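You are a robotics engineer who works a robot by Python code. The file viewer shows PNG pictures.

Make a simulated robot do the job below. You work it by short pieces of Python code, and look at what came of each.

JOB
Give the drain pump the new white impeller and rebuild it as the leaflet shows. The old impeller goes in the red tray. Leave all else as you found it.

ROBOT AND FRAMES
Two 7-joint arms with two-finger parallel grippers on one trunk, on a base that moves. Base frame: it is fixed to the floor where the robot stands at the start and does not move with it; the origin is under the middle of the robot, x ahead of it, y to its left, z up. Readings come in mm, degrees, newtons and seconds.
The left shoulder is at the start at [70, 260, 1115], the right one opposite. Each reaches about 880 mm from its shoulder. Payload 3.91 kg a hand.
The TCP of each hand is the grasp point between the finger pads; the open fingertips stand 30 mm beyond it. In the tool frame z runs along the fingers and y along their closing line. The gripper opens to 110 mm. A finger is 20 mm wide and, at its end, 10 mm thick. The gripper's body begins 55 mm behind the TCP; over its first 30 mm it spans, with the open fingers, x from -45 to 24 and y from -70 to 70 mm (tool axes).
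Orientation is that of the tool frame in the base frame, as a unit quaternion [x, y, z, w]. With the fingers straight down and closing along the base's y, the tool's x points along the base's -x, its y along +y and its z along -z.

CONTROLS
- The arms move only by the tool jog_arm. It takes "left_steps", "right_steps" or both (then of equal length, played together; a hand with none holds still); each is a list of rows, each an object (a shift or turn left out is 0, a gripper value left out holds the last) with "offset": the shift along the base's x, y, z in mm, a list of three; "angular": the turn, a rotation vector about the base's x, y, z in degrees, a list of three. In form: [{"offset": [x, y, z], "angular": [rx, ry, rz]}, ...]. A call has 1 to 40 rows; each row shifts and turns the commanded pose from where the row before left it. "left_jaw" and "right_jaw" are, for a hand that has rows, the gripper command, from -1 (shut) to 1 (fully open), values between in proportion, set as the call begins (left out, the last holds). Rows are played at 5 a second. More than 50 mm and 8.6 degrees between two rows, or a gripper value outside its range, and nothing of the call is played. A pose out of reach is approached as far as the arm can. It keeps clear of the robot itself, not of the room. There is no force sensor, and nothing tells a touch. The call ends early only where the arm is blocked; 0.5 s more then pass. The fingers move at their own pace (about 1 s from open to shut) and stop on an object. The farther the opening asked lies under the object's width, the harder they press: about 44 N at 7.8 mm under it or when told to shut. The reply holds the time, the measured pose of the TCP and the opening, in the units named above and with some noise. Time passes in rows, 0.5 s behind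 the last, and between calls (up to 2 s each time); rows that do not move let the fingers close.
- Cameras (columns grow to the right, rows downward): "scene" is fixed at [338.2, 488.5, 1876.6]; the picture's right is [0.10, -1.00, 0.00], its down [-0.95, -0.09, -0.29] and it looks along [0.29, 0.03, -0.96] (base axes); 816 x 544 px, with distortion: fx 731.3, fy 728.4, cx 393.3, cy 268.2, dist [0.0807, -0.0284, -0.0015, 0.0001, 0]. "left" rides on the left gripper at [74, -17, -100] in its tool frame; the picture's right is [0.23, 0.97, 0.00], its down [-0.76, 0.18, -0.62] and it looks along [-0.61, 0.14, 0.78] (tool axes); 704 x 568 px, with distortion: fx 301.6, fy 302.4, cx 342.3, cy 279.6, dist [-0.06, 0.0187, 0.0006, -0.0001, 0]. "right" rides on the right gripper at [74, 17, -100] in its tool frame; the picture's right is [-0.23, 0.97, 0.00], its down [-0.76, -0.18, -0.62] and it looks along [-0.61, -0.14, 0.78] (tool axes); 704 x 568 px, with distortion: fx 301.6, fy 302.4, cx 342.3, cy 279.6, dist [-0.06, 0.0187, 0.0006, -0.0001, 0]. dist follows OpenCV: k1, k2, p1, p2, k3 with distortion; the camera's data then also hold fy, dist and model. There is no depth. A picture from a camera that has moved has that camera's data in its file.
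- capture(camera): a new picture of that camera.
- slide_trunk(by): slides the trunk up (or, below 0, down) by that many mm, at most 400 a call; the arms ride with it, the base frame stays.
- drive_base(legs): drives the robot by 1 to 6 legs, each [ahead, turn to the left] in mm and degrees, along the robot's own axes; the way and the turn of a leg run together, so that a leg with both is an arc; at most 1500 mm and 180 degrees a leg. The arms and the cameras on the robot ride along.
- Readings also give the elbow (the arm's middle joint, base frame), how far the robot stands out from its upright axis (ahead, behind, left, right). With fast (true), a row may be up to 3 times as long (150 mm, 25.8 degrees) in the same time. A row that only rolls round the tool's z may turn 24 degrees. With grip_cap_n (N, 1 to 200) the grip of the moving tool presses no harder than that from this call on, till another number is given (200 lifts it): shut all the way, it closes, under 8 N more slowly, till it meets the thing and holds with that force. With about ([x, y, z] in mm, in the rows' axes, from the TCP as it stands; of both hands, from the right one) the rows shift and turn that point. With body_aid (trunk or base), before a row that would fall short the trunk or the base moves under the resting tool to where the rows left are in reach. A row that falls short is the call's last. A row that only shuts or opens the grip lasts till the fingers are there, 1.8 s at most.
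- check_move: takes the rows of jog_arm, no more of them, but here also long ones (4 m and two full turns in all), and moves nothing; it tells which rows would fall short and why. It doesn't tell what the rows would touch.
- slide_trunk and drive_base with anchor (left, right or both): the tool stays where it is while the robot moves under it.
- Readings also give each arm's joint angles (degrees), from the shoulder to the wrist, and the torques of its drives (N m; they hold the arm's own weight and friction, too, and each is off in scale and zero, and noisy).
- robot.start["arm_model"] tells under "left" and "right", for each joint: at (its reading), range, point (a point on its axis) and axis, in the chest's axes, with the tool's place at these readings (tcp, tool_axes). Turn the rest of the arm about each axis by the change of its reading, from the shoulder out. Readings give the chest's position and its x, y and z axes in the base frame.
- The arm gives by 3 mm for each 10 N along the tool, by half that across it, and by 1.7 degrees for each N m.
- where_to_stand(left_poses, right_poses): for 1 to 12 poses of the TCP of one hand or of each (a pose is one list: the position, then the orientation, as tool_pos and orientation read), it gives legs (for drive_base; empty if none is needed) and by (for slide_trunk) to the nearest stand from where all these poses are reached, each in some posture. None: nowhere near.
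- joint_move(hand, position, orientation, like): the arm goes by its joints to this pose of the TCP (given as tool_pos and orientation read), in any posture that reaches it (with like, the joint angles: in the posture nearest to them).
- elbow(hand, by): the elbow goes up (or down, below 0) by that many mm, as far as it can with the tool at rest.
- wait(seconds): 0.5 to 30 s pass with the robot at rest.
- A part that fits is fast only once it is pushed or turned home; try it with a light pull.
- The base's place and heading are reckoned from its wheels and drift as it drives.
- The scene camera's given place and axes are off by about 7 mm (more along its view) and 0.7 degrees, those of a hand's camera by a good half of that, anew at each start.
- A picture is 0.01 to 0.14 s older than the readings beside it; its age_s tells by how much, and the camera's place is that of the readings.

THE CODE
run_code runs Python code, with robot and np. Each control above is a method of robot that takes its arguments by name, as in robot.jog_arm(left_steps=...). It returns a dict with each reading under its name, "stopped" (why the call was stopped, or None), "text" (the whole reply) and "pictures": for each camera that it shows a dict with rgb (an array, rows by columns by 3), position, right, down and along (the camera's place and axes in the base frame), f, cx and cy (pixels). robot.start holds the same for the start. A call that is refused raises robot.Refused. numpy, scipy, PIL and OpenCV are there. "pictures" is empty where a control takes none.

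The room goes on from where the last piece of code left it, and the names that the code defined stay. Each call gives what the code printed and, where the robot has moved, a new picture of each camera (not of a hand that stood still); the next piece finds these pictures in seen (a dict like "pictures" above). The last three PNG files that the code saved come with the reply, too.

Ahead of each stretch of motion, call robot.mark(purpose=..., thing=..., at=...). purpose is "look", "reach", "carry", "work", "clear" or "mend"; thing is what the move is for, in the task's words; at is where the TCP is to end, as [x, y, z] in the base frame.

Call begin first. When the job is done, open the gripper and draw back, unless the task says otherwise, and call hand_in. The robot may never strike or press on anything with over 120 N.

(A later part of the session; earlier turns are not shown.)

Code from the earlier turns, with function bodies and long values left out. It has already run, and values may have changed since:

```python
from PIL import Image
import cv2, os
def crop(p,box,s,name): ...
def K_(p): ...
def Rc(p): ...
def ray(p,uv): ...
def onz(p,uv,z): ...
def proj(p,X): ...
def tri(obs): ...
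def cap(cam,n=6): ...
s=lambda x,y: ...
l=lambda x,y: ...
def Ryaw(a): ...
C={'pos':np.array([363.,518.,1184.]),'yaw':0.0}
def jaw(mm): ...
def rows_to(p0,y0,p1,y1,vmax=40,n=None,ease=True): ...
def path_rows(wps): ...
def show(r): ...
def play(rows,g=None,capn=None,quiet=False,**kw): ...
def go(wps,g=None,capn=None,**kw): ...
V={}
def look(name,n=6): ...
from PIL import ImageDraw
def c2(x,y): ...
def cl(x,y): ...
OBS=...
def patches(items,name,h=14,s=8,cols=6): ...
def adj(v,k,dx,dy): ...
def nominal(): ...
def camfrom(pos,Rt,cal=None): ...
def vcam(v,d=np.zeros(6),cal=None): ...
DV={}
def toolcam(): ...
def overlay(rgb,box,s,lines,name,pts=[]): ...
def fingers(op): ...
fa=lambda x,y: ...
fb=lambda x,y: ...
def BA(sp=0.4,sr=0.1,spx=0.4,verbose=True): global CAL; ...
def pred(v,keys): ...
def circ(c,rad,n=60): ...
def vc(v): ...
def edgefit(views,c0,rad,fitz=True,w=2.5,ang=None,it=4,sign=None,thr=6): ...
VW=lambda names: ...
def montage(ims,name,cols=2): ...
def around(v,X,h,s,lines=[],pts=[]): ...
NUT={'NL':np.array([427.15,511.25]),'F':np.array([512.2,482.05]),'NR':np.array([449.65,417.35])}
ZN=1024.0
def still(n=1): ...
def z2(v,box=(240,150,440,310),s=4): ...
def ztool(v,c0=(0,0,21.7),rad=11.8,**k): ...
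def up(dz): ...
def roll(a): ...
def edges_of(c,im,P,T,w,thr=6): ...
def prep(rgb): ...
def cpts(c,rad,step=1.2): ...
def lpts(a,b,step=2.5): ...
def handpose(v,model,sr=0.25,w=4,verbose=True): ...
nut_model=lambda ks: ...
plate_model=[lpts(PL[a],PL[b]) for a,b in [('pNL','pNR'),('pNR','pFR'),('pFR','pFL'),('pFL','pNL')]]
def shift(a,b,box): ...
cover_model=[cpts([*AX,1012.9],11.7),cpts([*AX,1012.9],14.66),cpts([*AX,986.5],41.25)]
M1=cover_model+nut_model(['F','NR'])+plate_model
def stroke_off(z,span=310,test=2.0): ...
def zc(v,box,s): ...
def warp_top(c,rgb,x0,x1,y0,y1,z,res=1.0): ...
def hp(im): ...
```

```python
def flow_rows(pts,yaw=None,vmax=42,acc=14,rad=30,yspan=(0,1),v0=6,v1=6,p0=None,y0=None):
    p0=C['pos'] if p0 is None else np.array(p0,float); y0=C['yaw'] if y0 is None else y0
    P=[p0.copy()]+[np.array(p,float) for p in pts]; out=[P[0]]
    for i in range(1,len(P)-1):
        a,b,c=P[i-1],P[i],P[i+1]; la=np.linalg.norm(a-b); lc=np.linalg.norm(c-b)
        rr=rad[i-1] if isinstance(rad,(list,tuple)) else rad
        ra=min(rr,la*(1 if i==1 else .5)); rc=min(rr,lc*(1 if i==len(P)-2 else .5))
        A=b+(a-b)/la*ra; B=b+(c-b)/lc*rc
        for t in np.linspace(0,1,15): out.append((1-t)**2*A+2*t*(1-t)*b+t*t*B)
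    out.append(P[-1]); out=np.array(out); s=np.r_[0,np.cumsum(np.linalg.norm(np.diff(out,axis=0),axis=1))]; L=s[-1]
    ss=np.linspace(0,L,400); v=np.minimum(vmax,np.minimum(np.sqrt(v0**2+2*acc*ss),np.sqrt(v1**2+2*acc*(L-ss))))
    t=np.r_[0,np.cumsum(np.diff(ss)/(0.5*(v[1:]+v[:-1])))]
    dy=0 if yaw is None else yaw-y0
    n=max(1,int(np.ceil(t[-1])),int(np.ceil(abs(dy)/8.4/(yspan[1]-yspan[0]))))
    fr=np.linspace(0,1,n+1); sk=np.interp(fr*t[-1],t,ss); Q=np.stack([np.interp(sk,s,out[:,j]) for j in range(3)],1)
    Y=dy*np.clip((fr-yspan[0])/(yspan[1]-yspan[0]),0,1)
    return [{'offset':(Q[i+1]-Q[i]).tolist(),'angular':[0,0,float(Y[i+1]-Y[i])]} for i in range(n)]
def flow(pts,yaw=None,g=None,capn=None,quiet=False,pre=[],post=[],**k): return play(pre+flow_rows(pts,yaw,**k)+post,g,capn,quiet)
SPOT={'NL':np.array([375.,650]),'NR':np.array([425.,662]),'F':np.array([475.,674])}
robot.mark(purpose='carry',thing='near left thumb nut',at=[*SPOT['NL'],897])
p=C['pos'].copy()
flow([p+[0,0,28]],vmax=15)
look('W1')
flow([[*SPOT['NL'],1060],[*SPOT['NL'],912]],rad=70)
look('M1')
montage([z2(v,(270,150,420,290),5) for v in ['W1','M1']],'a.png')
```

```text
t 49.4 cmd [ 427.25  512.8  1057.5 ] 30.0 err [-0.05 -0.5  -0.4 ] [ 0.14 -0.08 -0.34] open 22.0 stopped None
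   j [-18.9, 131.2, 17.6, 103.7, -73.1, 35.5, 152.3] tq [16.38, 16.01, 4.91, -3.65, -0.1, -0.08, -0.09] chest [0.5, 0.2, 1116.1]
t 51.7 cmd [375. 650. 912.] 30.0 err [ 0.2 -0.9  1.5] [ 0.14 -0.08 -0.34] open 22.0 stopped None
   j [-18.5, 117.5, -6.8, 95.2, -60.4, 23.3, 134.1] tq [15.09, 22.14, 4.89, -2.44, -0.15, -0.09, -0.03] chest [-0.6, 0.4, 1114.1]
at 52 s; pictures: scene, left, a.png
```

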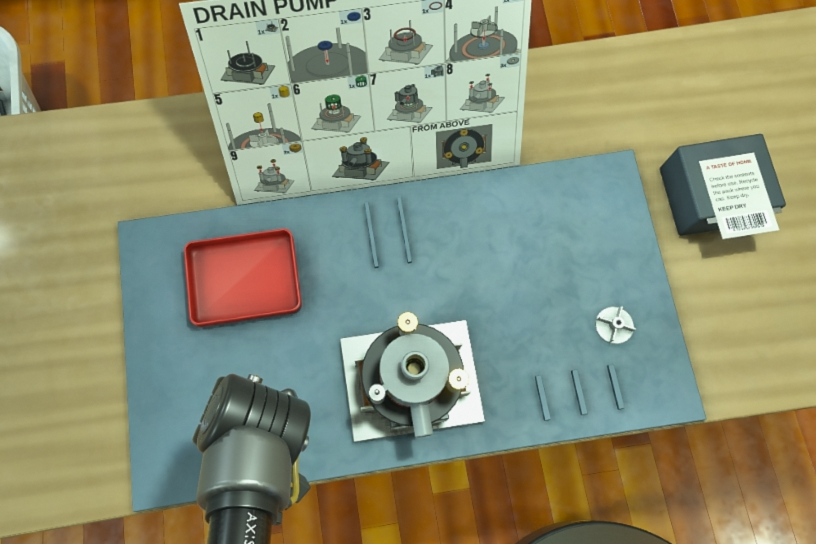

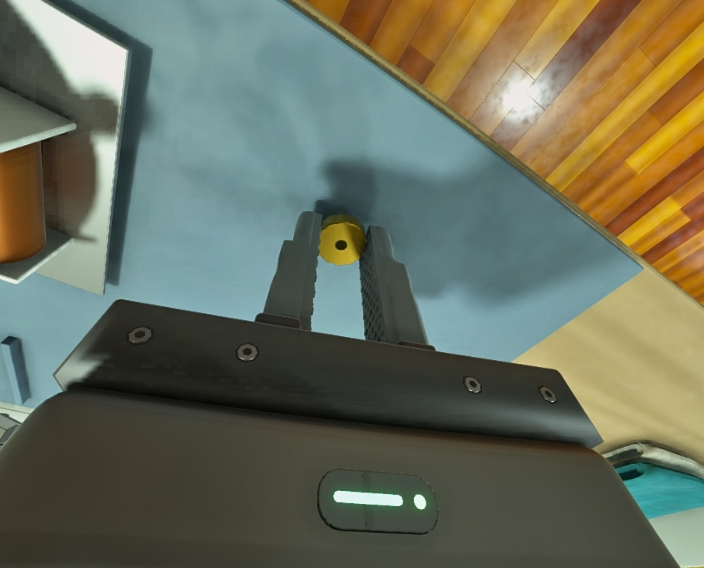

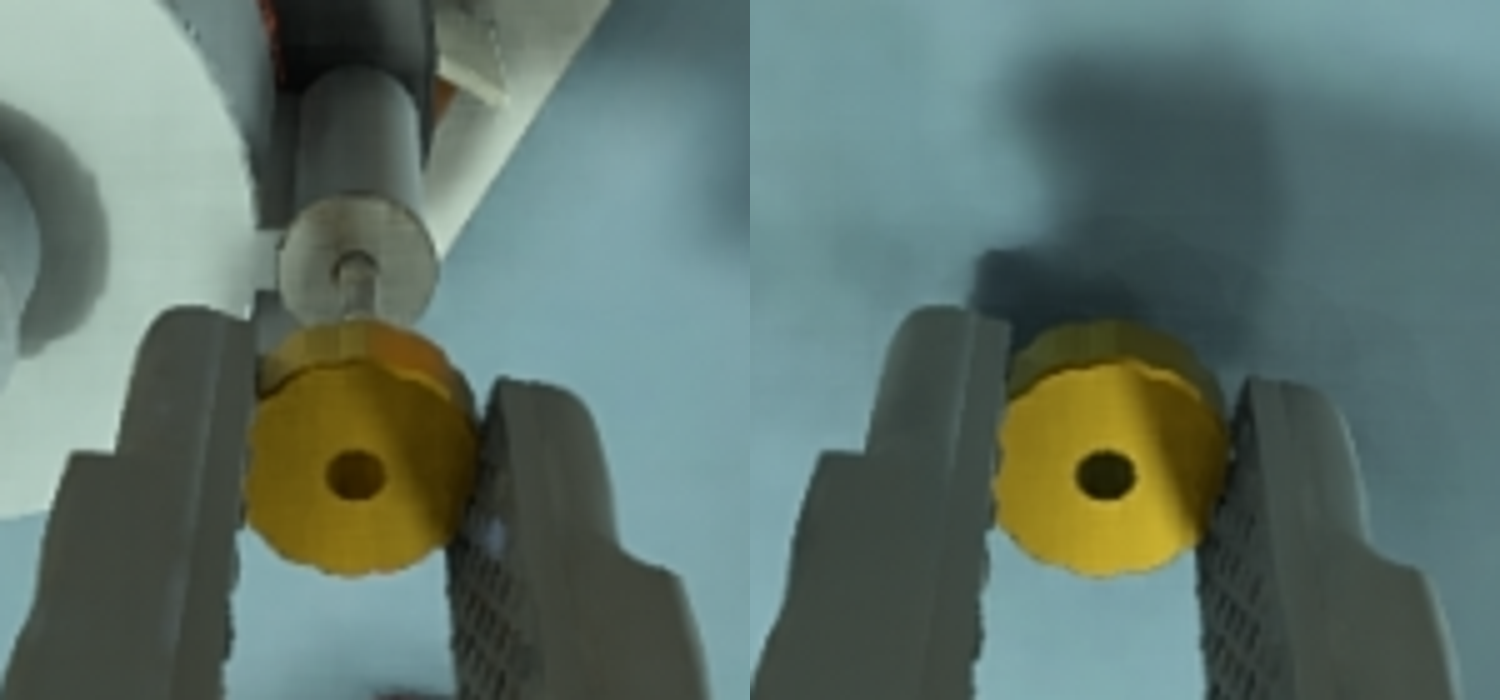

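```python
S2=cap('scene',10)
print(tri([(vc('L0'),OBS['L0']['mNL']),(vc('A2'),OBS['A2']['mNL']),(vcam('M1'),np.array([643.,267]))]))
flow([[*SPOT['NL'],895.5]],vmax=8,v1=3)
look('M2')
print(shift(V['M1']['rgb'],V['M2']['rgb'],(322,246,360,270)))
montage([z2(v,(270,150,420,290),5) for v in ['M1','M2']],'a.png')
crop(S2,(330,305,500,450),7,'b.png')
```

```text
(array([266.59, 812.43, 864.14]), [array([ 0.4, -1.1]), array([ 0.9, -0.3]), array([-0.2,  2.1])])
t 52.6 cmd [375.  650.  895.5] 30.0 err [ 0.4 -0.6  9.3] [ 0.5  -0.1  -0.34] open 22.0 stopped None
   j [-20.2, 116.8, -6.2, 94.9, -59.6, 22.2, 134.2] tq [6.71, 14.58, 3.07, -0.02, 0.68, 0.53, -0.12] chest [-1.9, -1.6, 1114.4]
(array([-0.3 , -0.01]), 0.988)
at 53 s; pictures: scene, left, a.png, b.png
```

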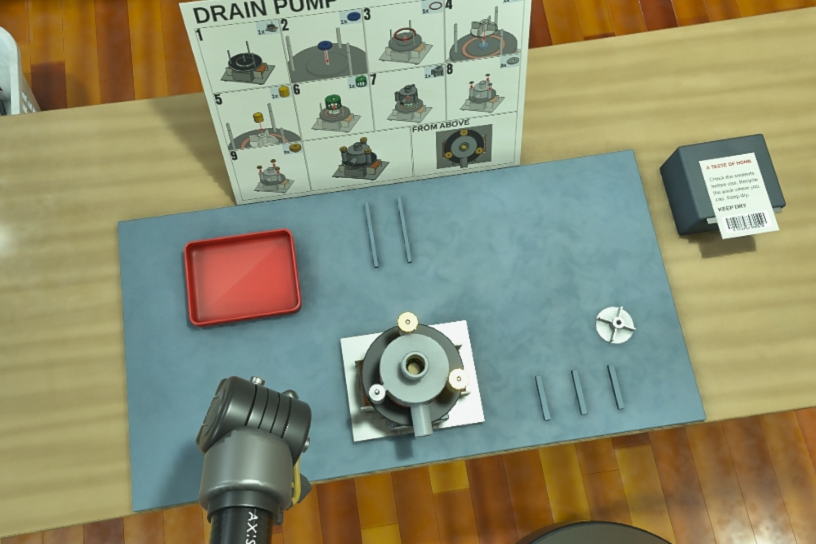

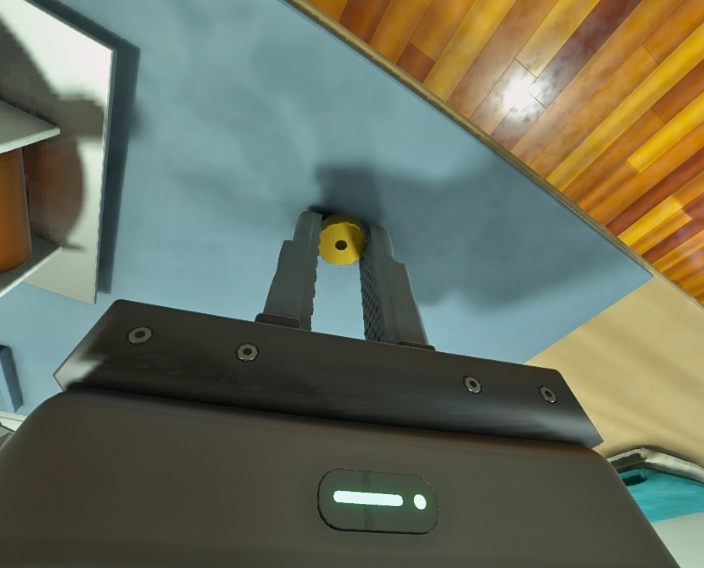

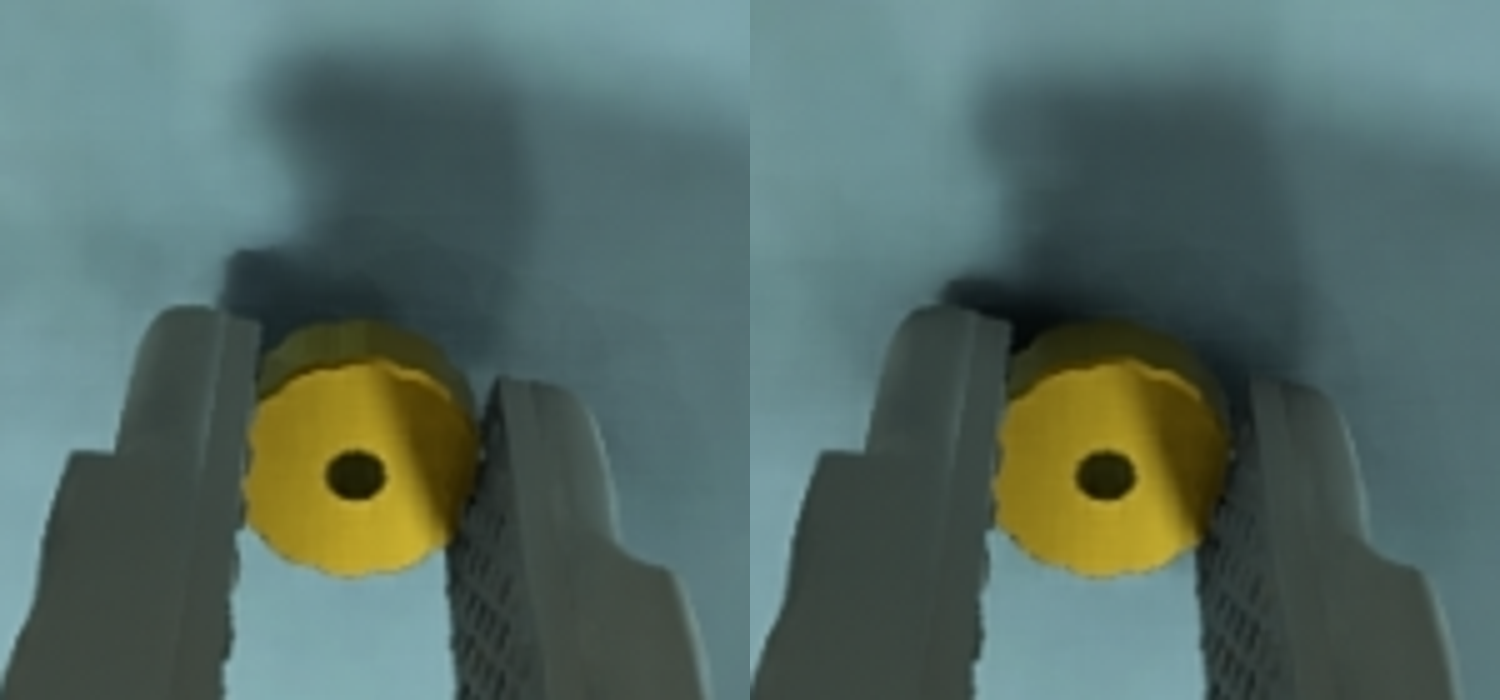

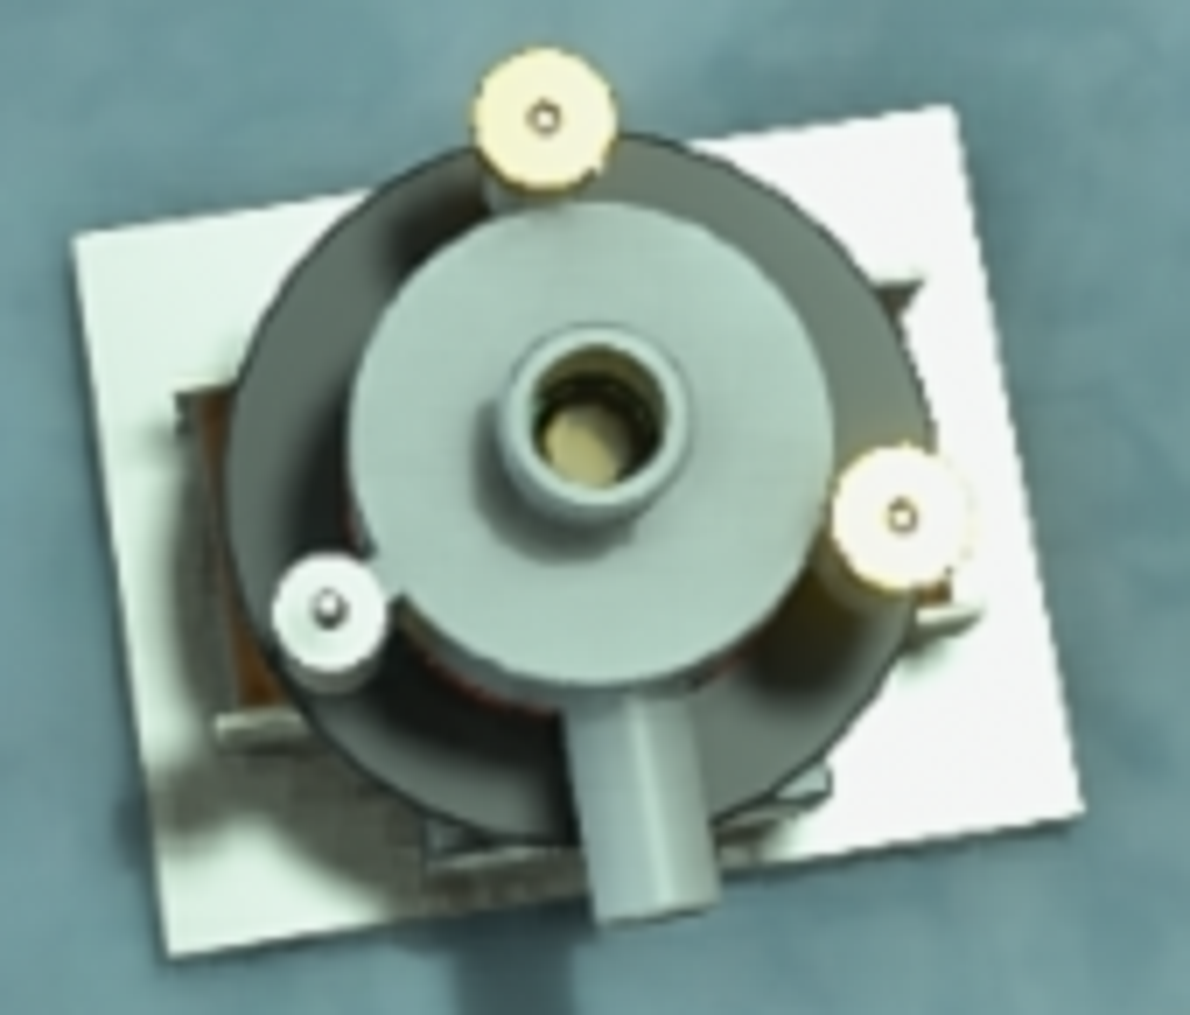

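```python
play(up(7.7))
look('M3')
robot.mark(purpose='clear',thing='near left thumb nut',at=[*SPOT['NL'],940])
play(still(1),g=36)
look('M4')
montage([z2(v,(270,150,420,290),5) for v in ['M3','M4']],'a.png')
d=handpose('W1',M1,sr=0.15); DV['W1']=d
for z in [984,986,988,990,992]: print(z,edgefit(VW(['W1']),[*NUT['NL'],z],10,fitz=False,w=4,ang=[(90,330)]))
print(edgefit(VW(['W1']),[*NUT['NL'],988],10,fitz=True,w=4,ang=[(90,330)]))
around('W1',np.r_[NUT['NL'],988],40,14,[circ([*NUT['NL'],988],10),circ([*NUT['NL'],988],3),np.array([[*NUT['NL'],988],[*NUT['NL'],1001]])]).save('b.png')
```

```text
t 53.2 cmd [375.  650.  903.2] 30.0 err [ 0.5 -0.3  1.7] [ 0.25 -0.05 -0.34] open 22.0 stopped None
   j [-19.3, 116.8, -6.6, 95.2, -60.0, 22.6, 134.2] tq [13.78, 21.04, 4.46, -1.69, -0.26, -0.26, -0.04] chest [-0.0, 0.8, 1113.5]
t 53.7 cmd [375.  650.  903.2] 30.0 err [ 0.2 -0.1  1.2] [ 0.25 -0.05 -0.34] open 36.4 stopped None
   j [-19.4, 116.7, -6.6, 95.1, -59.9, 22.5, 134.1] tq [13.88, 21.36, 4.96, -2.42, 0.02, -0.24, 0.0] chest [-0.2, 0.7, 1113.7]
W1 true [ 426.32  510.63 1058.65] dev [-0.93 -2.17  1.15 -0.11  0.14  0.04] n 578 med 0.29
984 (array([428.01, 512.83, 984.  ,   9.89]), np.float64(0.21515321933182677), 64)
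986 (array([427.34, 512.21, 986.  ,   9.78]), np.float64(0.21366034353054303), 64)
988 (array([426.7 , 511.59, 988.  ,   9.66]), np.float64(0.21535979533718047), 64)
990 (array([426.03, 510.97, 990.  ,   9.55]), np.float64(0.21402283690703555), 64)
992 (array([425.4 , 510.37, 992.  ,   9.44]), np.float64(0.2126458892878323), 64)
(array([426.71, 511.61, 987.95,   9.66]), np.float64(0.2153597911253145), 64)
at 54 s; pictures: scene, left, a.png, b.png
```

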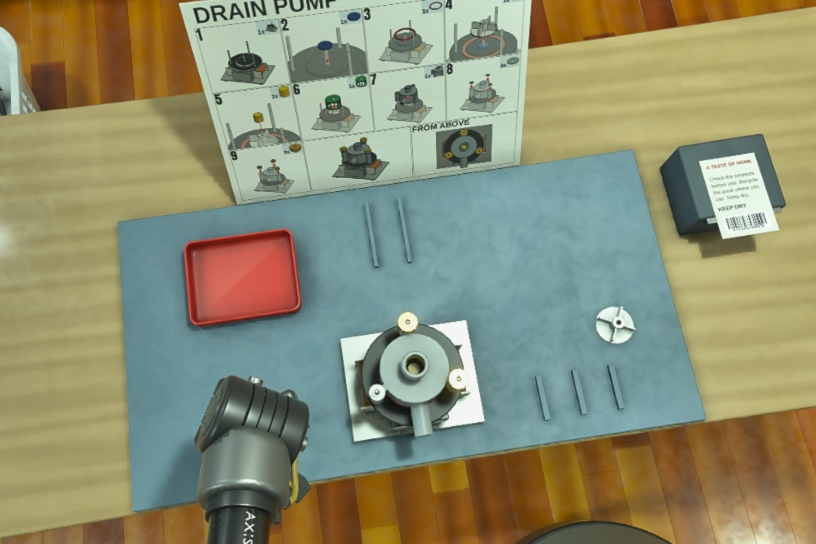

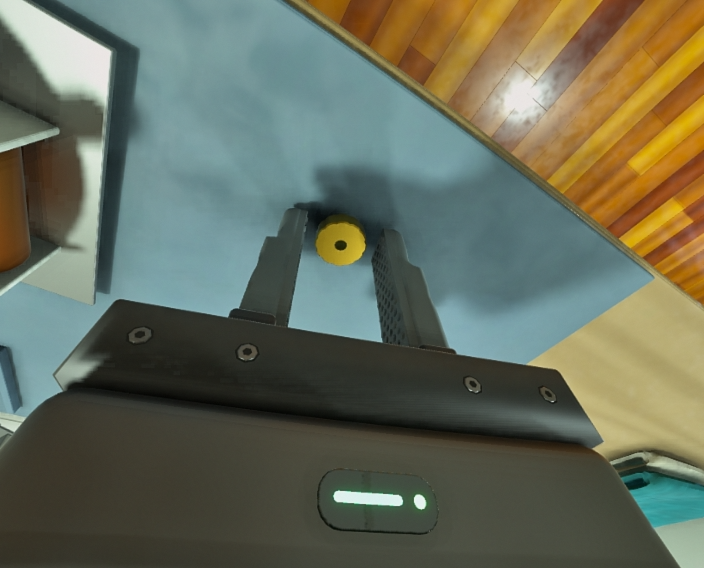

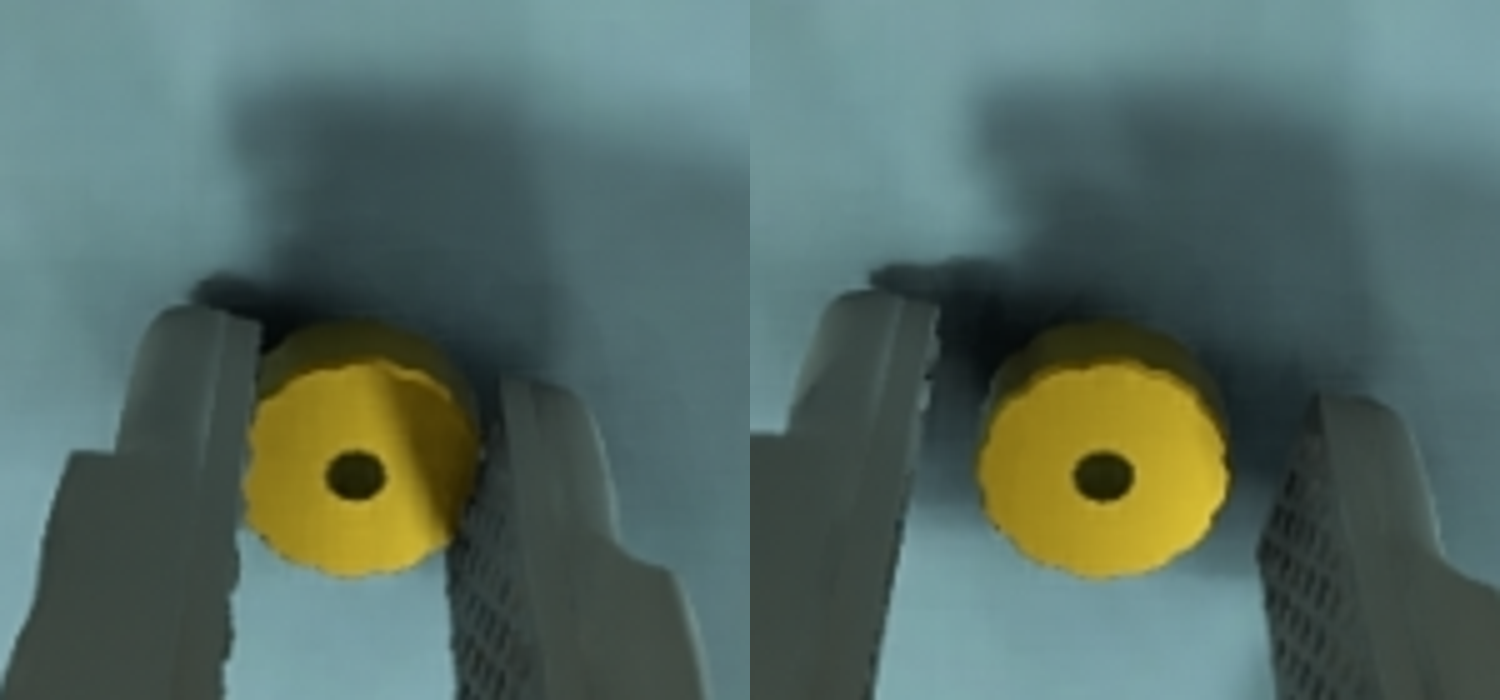

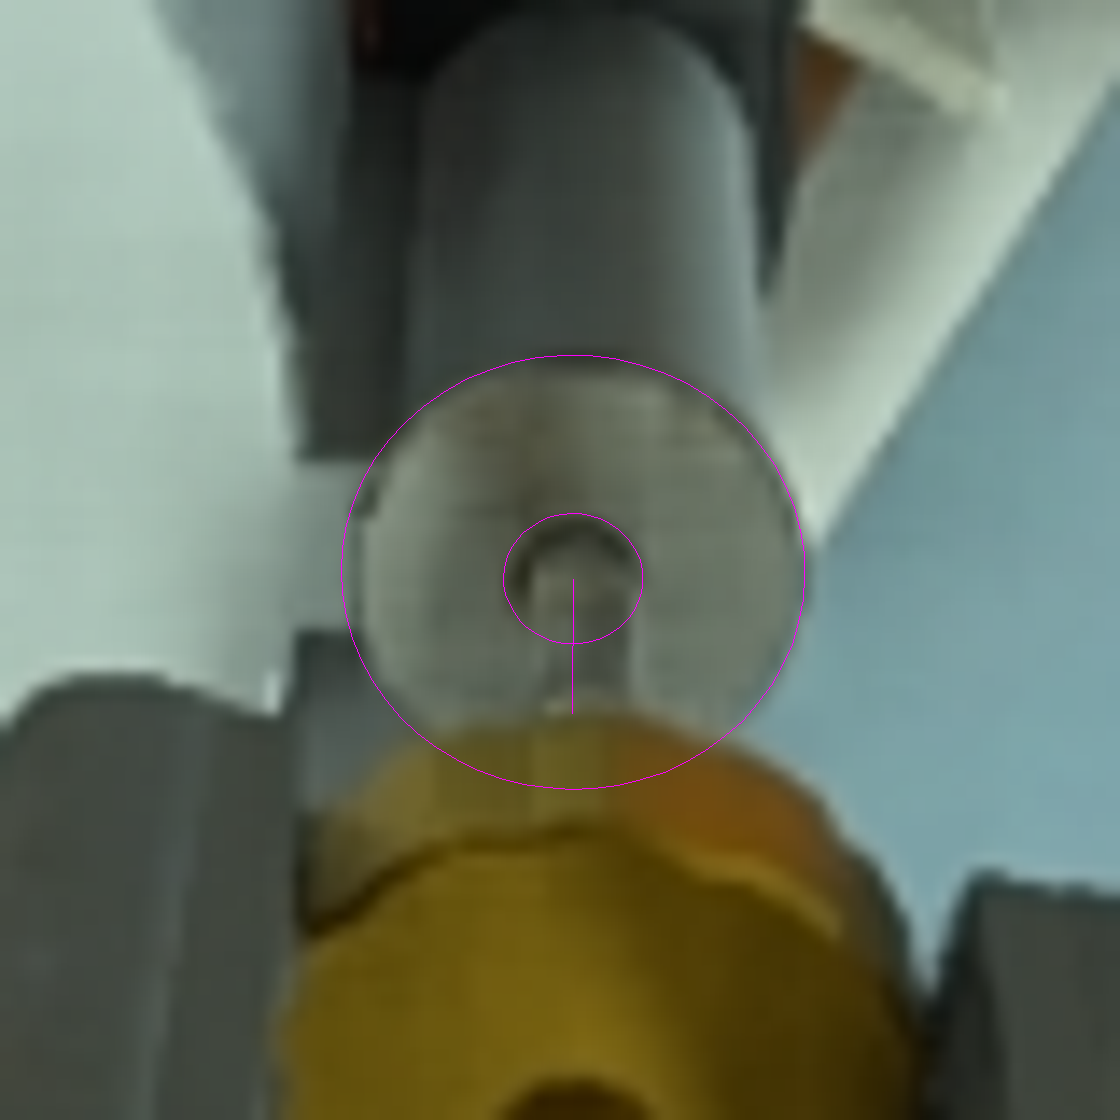

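```python
def flow_rows(pts,yaw=None,vmax=42,acc=14,rad=30,yspan=(0,1),v0=6,v1=6,p0=None,y0=None,amax=8.4):
    p0=C['pos'] if p0 is None else np.array(p0,float); y0=C['yaw'] if y0 is None else y0
    P=[p0.copy()]+[np.array(p,float) for p in pts]; out=[P[0]]
    for i in range(1,len(P)-1):
        a,b,c=P[i-1],P[i],P[i+1]; la=np.linalg.norm(a-b); lc=np.linalg.norm(c-b)
        rr=rad[i-1] if isinstance(rad,(list,tuple)) else rad
        ra=min(rr,la*(1 if i==1 else .5)); rc=min(rr,lc*(1 if i==len(P)-2 else .5))
        A=b+(a-b)/la*ra; B=b+(c-b)/lc*rc
        for t in np.linspace(0,1,15): out.append((1-t)**2*A+2*t*(1-t)*b+t*t*B)
    out.append(P[-1]); out=np.array(out); s=np.r_[0,np.cumsum(np.linalg.norm(np.diff(out,axis=0),axis=1))]; L=s[-1]
    ss=np.linspace(0,L,400); v=np.minimum(vmax,np.minimum(np.sqrt(v0**2+2*acc*ss),np.sqrt(v1**2+2*acc*(L-ss))))
    t=np.r_[0,np.cumsum(np.diff(ss)/(0.5*(v[1:]+v[:-1])))]
    dy=0 if yaw is None else yaw-y0
    n=max(1,int(np.ceil(t[-1])),int(np.ceil(abs(dy)/amax/(yspan[1]-yspan[0]))))
    fr=np.linspace(0,1,n+1); sk=np.interp(fr*t[-1],t,ss); Q=np.stack([np.interp(sk,s,out[:,j]) for j in range(3)],1)
    Y=dy*np.clip((fr-yspan[0])/(yspan[1]-yspan[0]),0,1)
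    return [{'offset':(Q[i+1]-Q[i]).tolist(),'angular':[0,0,float(Y[i+1]-Y[i])]} for i in range(n)]
def flow(pts,yaw=None,g=None,capn=None,quiet=False,pre=[],post=[],quick=False,**k):
    if quick: return play(pre+flow_rows(pts,yaw,amax=20,**k)+post,g,capn,quiet,fast=True)
    return play(pre+flow_rows(pts,yaw,**k)+post,g,capn,quiet)
OFF=np.array([0.3,1.5,-0.7])
tgt=np.r_[NUT['NR'],ZN]+OFF
pts_=[[*SPOT['NL'],1075],[tgt[0],tgt[1],1075],[tgt[0],tgt[1],1042]]
print(robot.check_move(left_steps=flow_rows(pts_,-292,rad=[70,30],yspan=(0.15,0.95),amax=20))['text'])
robot.mark(purpose='reach',thing='near right thumb nut',at=tgt.tolist())
flow(pts_,-292,g=33,rad=[70,30],yspan=(0.15,0.95),quick=True)
look('H1')
M2=cover_model+nut_model(['F','NR'])+plate_model
d=handpose('H1',M2,sr=0.15)
```

```text
every row is in reach
t 58.4 cmd [ 449.95  418.85 1042.  ] -292.0 err [ 0.85 -0.25  0.7 ] [ 0.16 -0.03 -0.59] open 33.2 stopped None
   j [-25.3, 138.3, 25.1, 112.3, -62.6, 34.9, -150.0] tq [19.7, 10.72, 4.58, -3.24, 0.07, -0.18, 0.05] chest [0.6, 1.0, 1114.1]
H1 true [ 448.68  417.81 1043.86] dev [-1.27 -1.04  1.86 -0.47 -0.17 -0.3 ] n 397 med 0.29
at 58 s; pictures: scene, left
```

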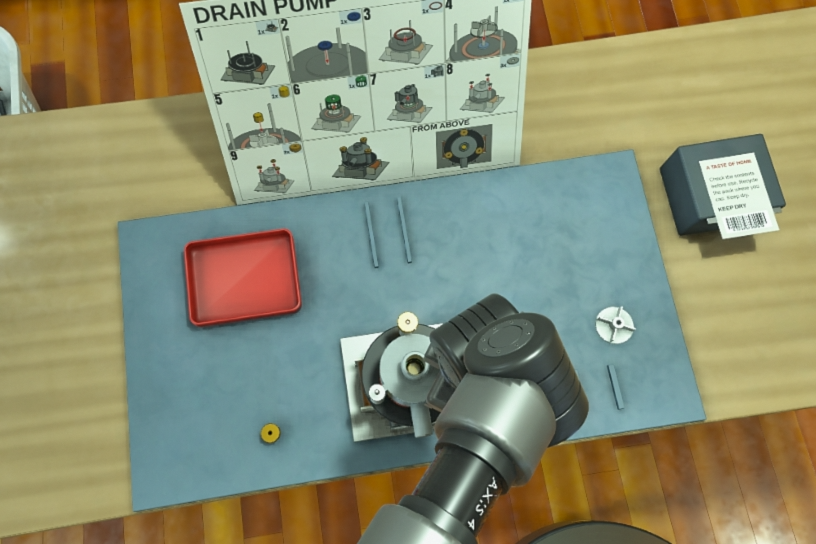

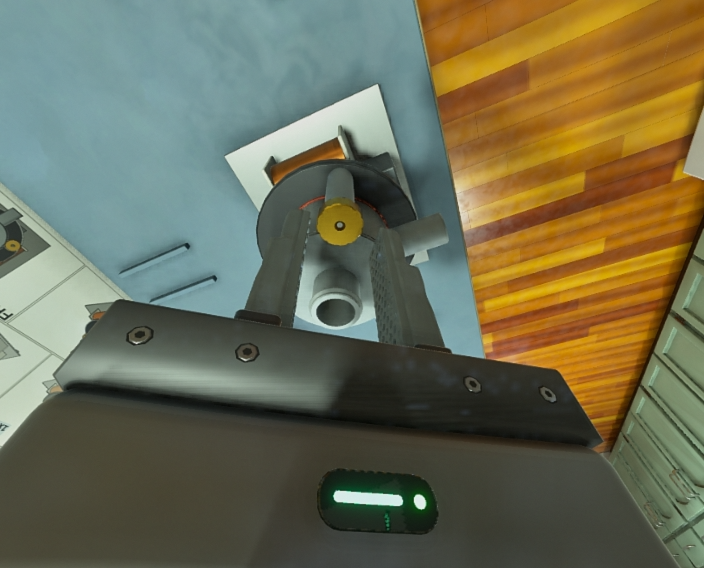

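```python
def nutpos(v,guess,z=1001.65):
    a=edgefit([(vcam(v),V[v]['rgb'])],[*guess,z],11.8,fitz=False,w=4)[0]
    b=edgefit([(vcam(v),V[v]['rgb'])],[*a[:2],z],3.0,fitz=False,w=1.5)[0]
    return a,b
print(nutpos('H1',C['pos'][:2]))
print(nutpos('A3',NUT['NL']),nutpos('G1',NUT['NL']))
handpose('H1',cover_model+nut_model(['NR']),sr=0.1)
c=vcam('H1')
overlay(V['H1']['rgb'],(210,70,460,340),5,[proj(c,m[0]+OFF) for m in cover_model+nut_model(['NR'])+plate_model],'a.png');
```

```text
(array([ 450.34,  418.07, 1001.65,   12.02]), array([ 450.47,  418.39, 1001.65,    2.81]))
(array([ 426.94,  511.52, 1001.65,   12.09]), array([ 426.7 ,  511.8 , 1001.65,    2.86])) (array([ 426.14,  511.31, 1001.65,   12.05]), array([ 426.83,  512.29, 1001.65,    2.51]))
H1 true [ 448.97  417.72 1043.36] dev [-0.98 -1.13  1.36 -0.14 -0.22  0.08] n 235 med 0.29
at 58 s; pictures: a.png
```

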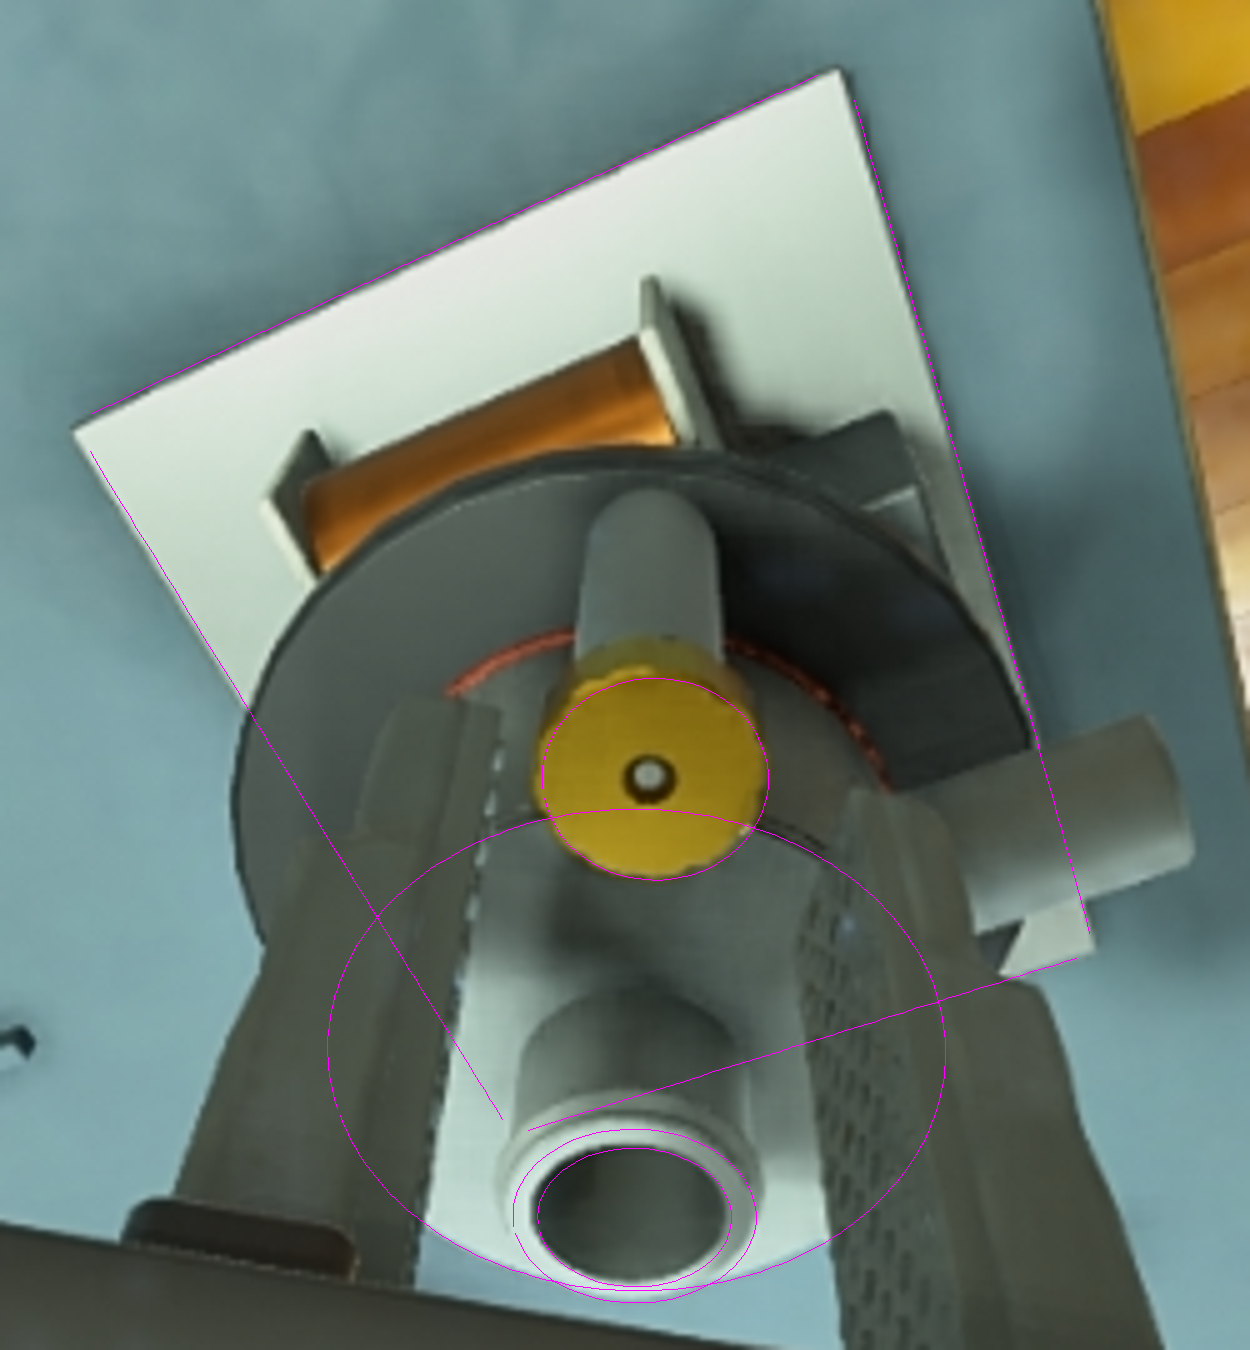

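```python
def holepix(v):
    # centre of the nut's top face from its outline and hole, in the tool frame at tool z 21.7
    a=edgefit([(toolcam(),V[v]['rgb'])],[0,0,21.7],11.8,fitz='xy',w=3)[0]
    return a[:2]
def unscrew(name,xy,first,last,span=310,z0=1023.3):
    for k in range(first,last):
        z=z0+0.87*k
        if k>0:
            play(still(1)+roll(-span),g=33,quiet=True)
        look(f'{name}o{k}',4)
        print(k,'open: nut in tool',holepix(f'{name}o{k}'),end=' ')
        r=play(still(1)+roll(span/2)+up(0.87)+roll(span/2),g=0)
        look(f'{name}c{k}',4)
flow([[450.45,418.3,1023.3]],vmax=10)
robot.mark(purpose='work',thing='near right thumb nut',at=C['pos'].tolist())
unscrew('NR',None,0,2)
montage([z2(v,(300,200,390,280),5) for v in ['NRo0','NRc0','NRo1','NRc1']],'a.png',4)
S3=cap('scene',6); print('pump shift',shift(S2['rgb'],S3['rgb'],(335,332,356,350)),shift(S2['rgb'],S3['rgb'],(394,308,421,335)))
```

```text
t 59.2 cmd [ 450.45  418.3  1023.3 ] -292.0 err [ 0.45 -0.3   1.5 ] [ 0.16 -0.03 -0.59] open 33.2 stopped None
   j [-27.2, 137.5, 25.0, 113.4, -61.1, 32.3, -148.6] tq [18.76, 11.51, 4.67, -3.11, 0.06, -0.18, 0.04] chest [0.4, 0.5, 1114.1]
0 open: nut in tool [ 0.3  -0.19] t 63.6 cmd [ 450.45  418.3  1024.17] 18.0 err [-0.35  0.4   1.23] [ 0.11  0.02 -0.51] open 22.4 stopped None
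   j [-32.2, 132.3, 36.1, 112.3, -71.5, 30.2, 159.4] tq [20.11, 11.27, 4.57, -3.07, -0.16, -0.2, 0.06] chest [1.7, 0.5, 1115.4]
1 open: nut in tool [1.01 0.15] t 71.1 cmd [ 450.45  418.3  1025.04] 18.0 err [ 1.55 -0.5  -0.04] [ 0.04 -0.23 -0.39] open 22.2 stopped None
   j [-31.3, 132.8, 34.9, 112.5, -70.5, 30.5, 159.7] tq [20.6, 11.01, 4.92, -2.72, -0.44, 0.01, 0.03] chest [0.7, -0.1, 1113.9]
pump shift (array([-0.05, -0.01]), 1.0) (array([-0.19, -0.39]), 0.994)
at 74 s; pictures: scene, left, a.png
```

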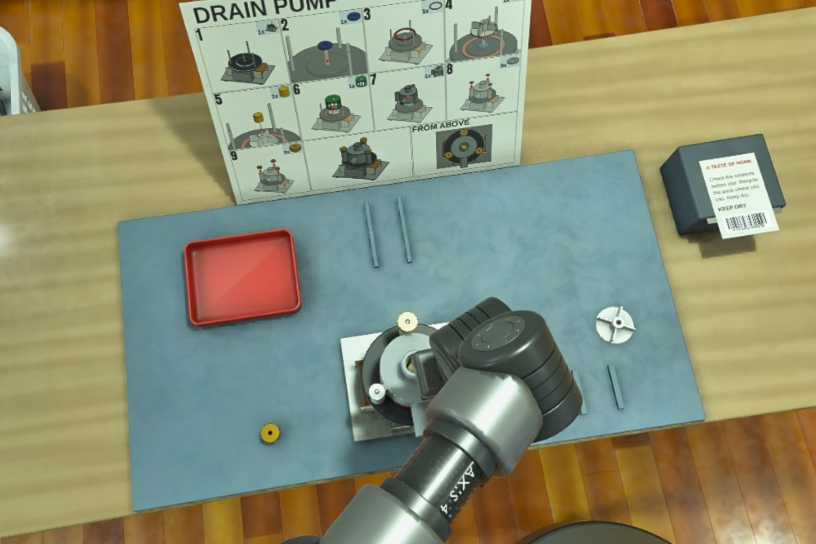

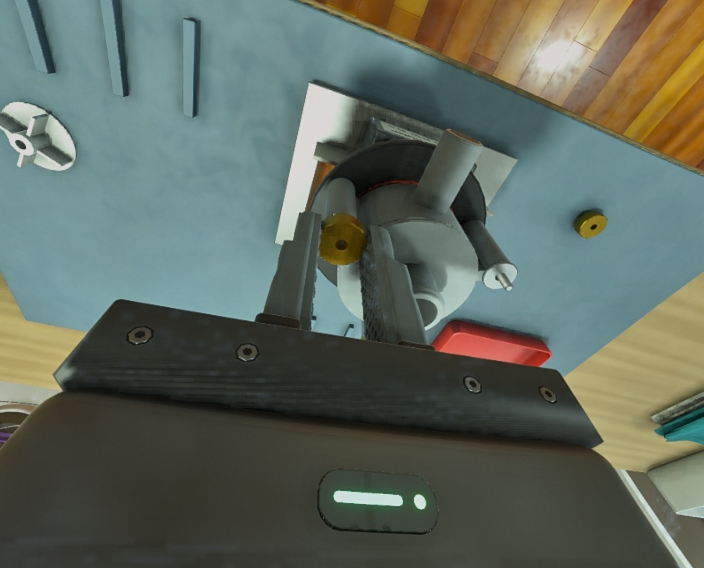

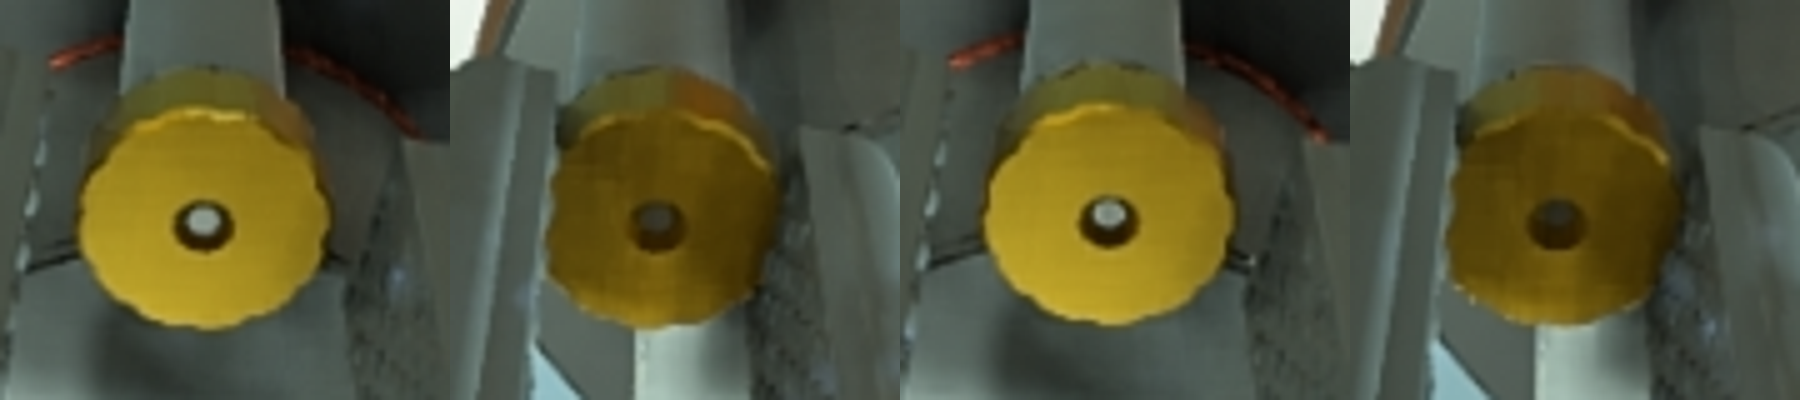

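```python
unscrew('NR',None,2,5)
play(up(2.0))
look('NRt')
for v in ['NRc4','NRt']: handpose(v,cover_model+plate_model,sr=0.1)
print(shift(V['NRc4']['rgb'],V['NRt']['rgb'],(478,255,525,295)))
montage([z2(v,(300,190,390,280),5) for v in ['NRo4','NRc4','NRt']],'a.png',3)
```

```text
2 open: nut in tool [-0.07  0.1 ] t 81.1 cmd [ 450.45  418.3  1025.91] 18.0 err [ 0.15 -0.3  -0.61] [ 0.1   0.13 -0.39] open 22.3 stopped None
   j [-32.0, 132.4, 36.2, 112.2, -71.9, 30.6, 159.4] tq [20.5, 11.4, 5.66, -3.95, -0.25, -0.58, 0.03] chest [0.4, 0.1, 1114.1]
3 open: nut in tool [ 0.12 -0.02] t 88.5 cmd [ 450.45  418.3  1026.78] 18.0 err [-0.55 -0.5   1.02] [-0.11 -0.02 -0.51] open 22.0 stopped None
   j [-32.2, 132.1, 37.0, 112.2, -72.5, 30.4, 159.2] tq [20.33, 11.15, 5.32, -3.63, -0.2, -0.59, 0.0] chest [0.3, 0.2, 1114.2]
4 open: nut in tool [ 1.01 -0.74] t 96.2 cmd [ 450.45  418.3  1027.65] 18.0 err [1.55 0.2  0.55] [ 0.02 -0.11 -0.64] open 22.3 stopped None
   j [-30.8, 132.9, 34.8, 112.4, -70.8, 31.0, 159.3] tq [18.43, 11.5, 5.13, -2.83, -0.28, -0.25, 0.02] chest [0.3, 0.2, 1113.4]
t 96.8 cmd [ 450.45  418.3  1029.65] 18.0 err [-0.55  0.6   0.55] [ 0.02 -0.11 -0.75] open 22.3 stopped None
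   j [-30.6, 133.0, 34.8, 112.3, -70.9, 31.2, 159.1] tq [20.36, 12.0, 5.11, -3.29, -0.21, -0.13, -0.08] chest [0.4, 0.2, 1113.4]
NRc4 true [ 447.73  417.91 1028.09] dev [-2.72 -0.39  0.44 -0.75 -0.88 -0.29] n 347 med 0.31
NRt true [ 448.82  419.19 1030.03] dev [-1.63  0.89  0.38 -1.11 -0.5  -0.36] n 328 med 0.19
(array([-1.12, -2.13]), 0.995)
at 97 s; pictures: scene, left, a.png
```

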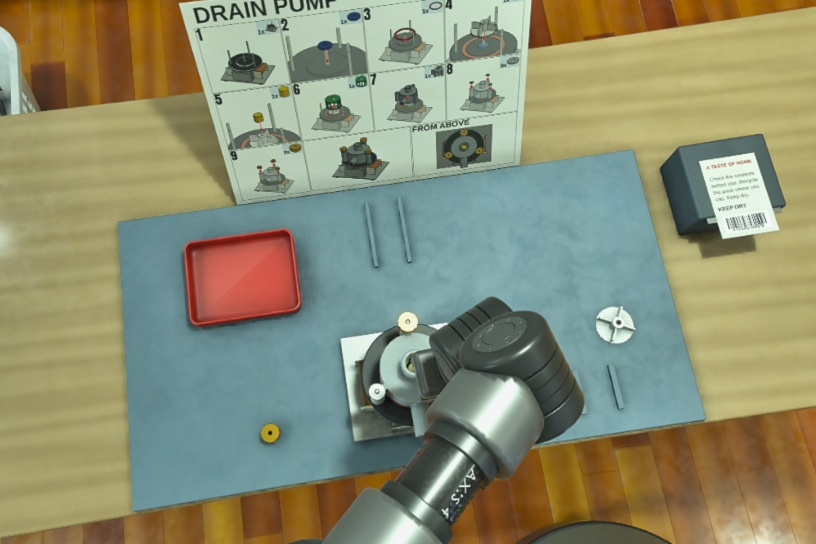

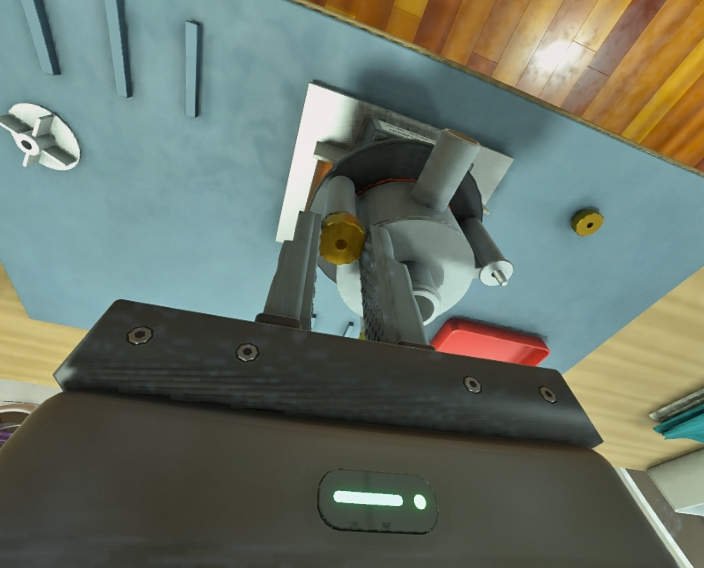

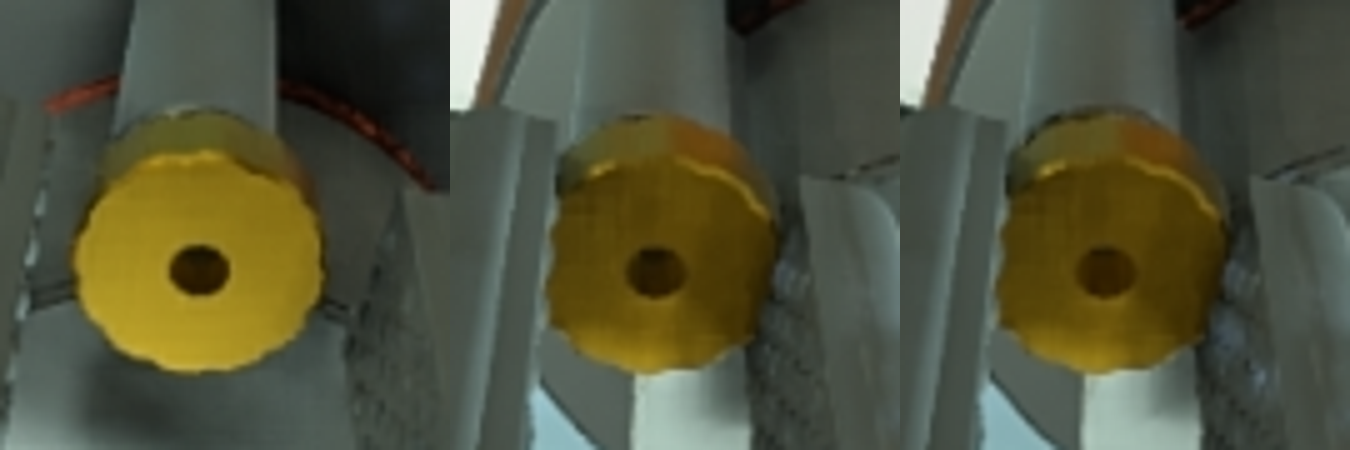

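```python
robot.mark(purpose='carry',thing='near right thumb nut',at=[*SPOT['NR'],903])
p=C['pos'].copy()
flow([[p[0],p[1],1075],[*SPOT['NR'],1075],[*SPOT['NR'],902.8]],rad=[25,65],v1=3)
look('NRm')
robot.mark(purpose='clear',thing='near right thumb nut',at=[*SPOT['NR'],940])
play(still(1),g=36)
look('NRr')
PUT={'NL':(np.r_[SPOT['NL'],903.2],30.),'NR':(C['pos'].copy(),C['yaw'])}
montage([z2(v,(270,150,420,290),4) for v in ['NRm','NRr']],'a.png')
S3=cap('scene',8); print('pump shift',shift(S2['rgb'],S3['rgb'],(335,332,356,350)),shift(S2['rgb'],S3['rgb'],(394,308,421,335)),shift(S2['rgb'],S3['rgb'],(470,408,490,428)))
```

```text
t 99.7 cmd [425.  662.  902.8] 18.0 err [ 0.1 -0.1  1.4] [ 0.15 -0.21 -0.75] open 22.3 stopped None
   j [-35.2, 119.6, 6.1, 83.0, -59.8, 27.2, 118.8] tq [15.83, 17.06, 4.35, -2.31, 0.19, 0.06, 0.04] chest [-0.4, 0.5, 1114.5]
t 100.6 cmd [425.  662.  902.8] 18.0 err [-1.3  1.   0.1] [ 0.13 -0.1  -0.75] open 36.2 stopped None
   j [-35.3, 119.5, 6.2, 83.0, -59.7, 27.1, 118.8] tq [18.34, 18.52, 4.75, -2.79, -0.14, -0.14, 0.02] chest [-0.1, 0.7, 1114.4]
pump shift (array([ 0.12, -0.12]), 1.0) (array([ 0.06, -0.25]), 0.994) (array([ 0.2 , -0.31]), 0.999)
at 101 s; pictures: scene, left, a.png
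```

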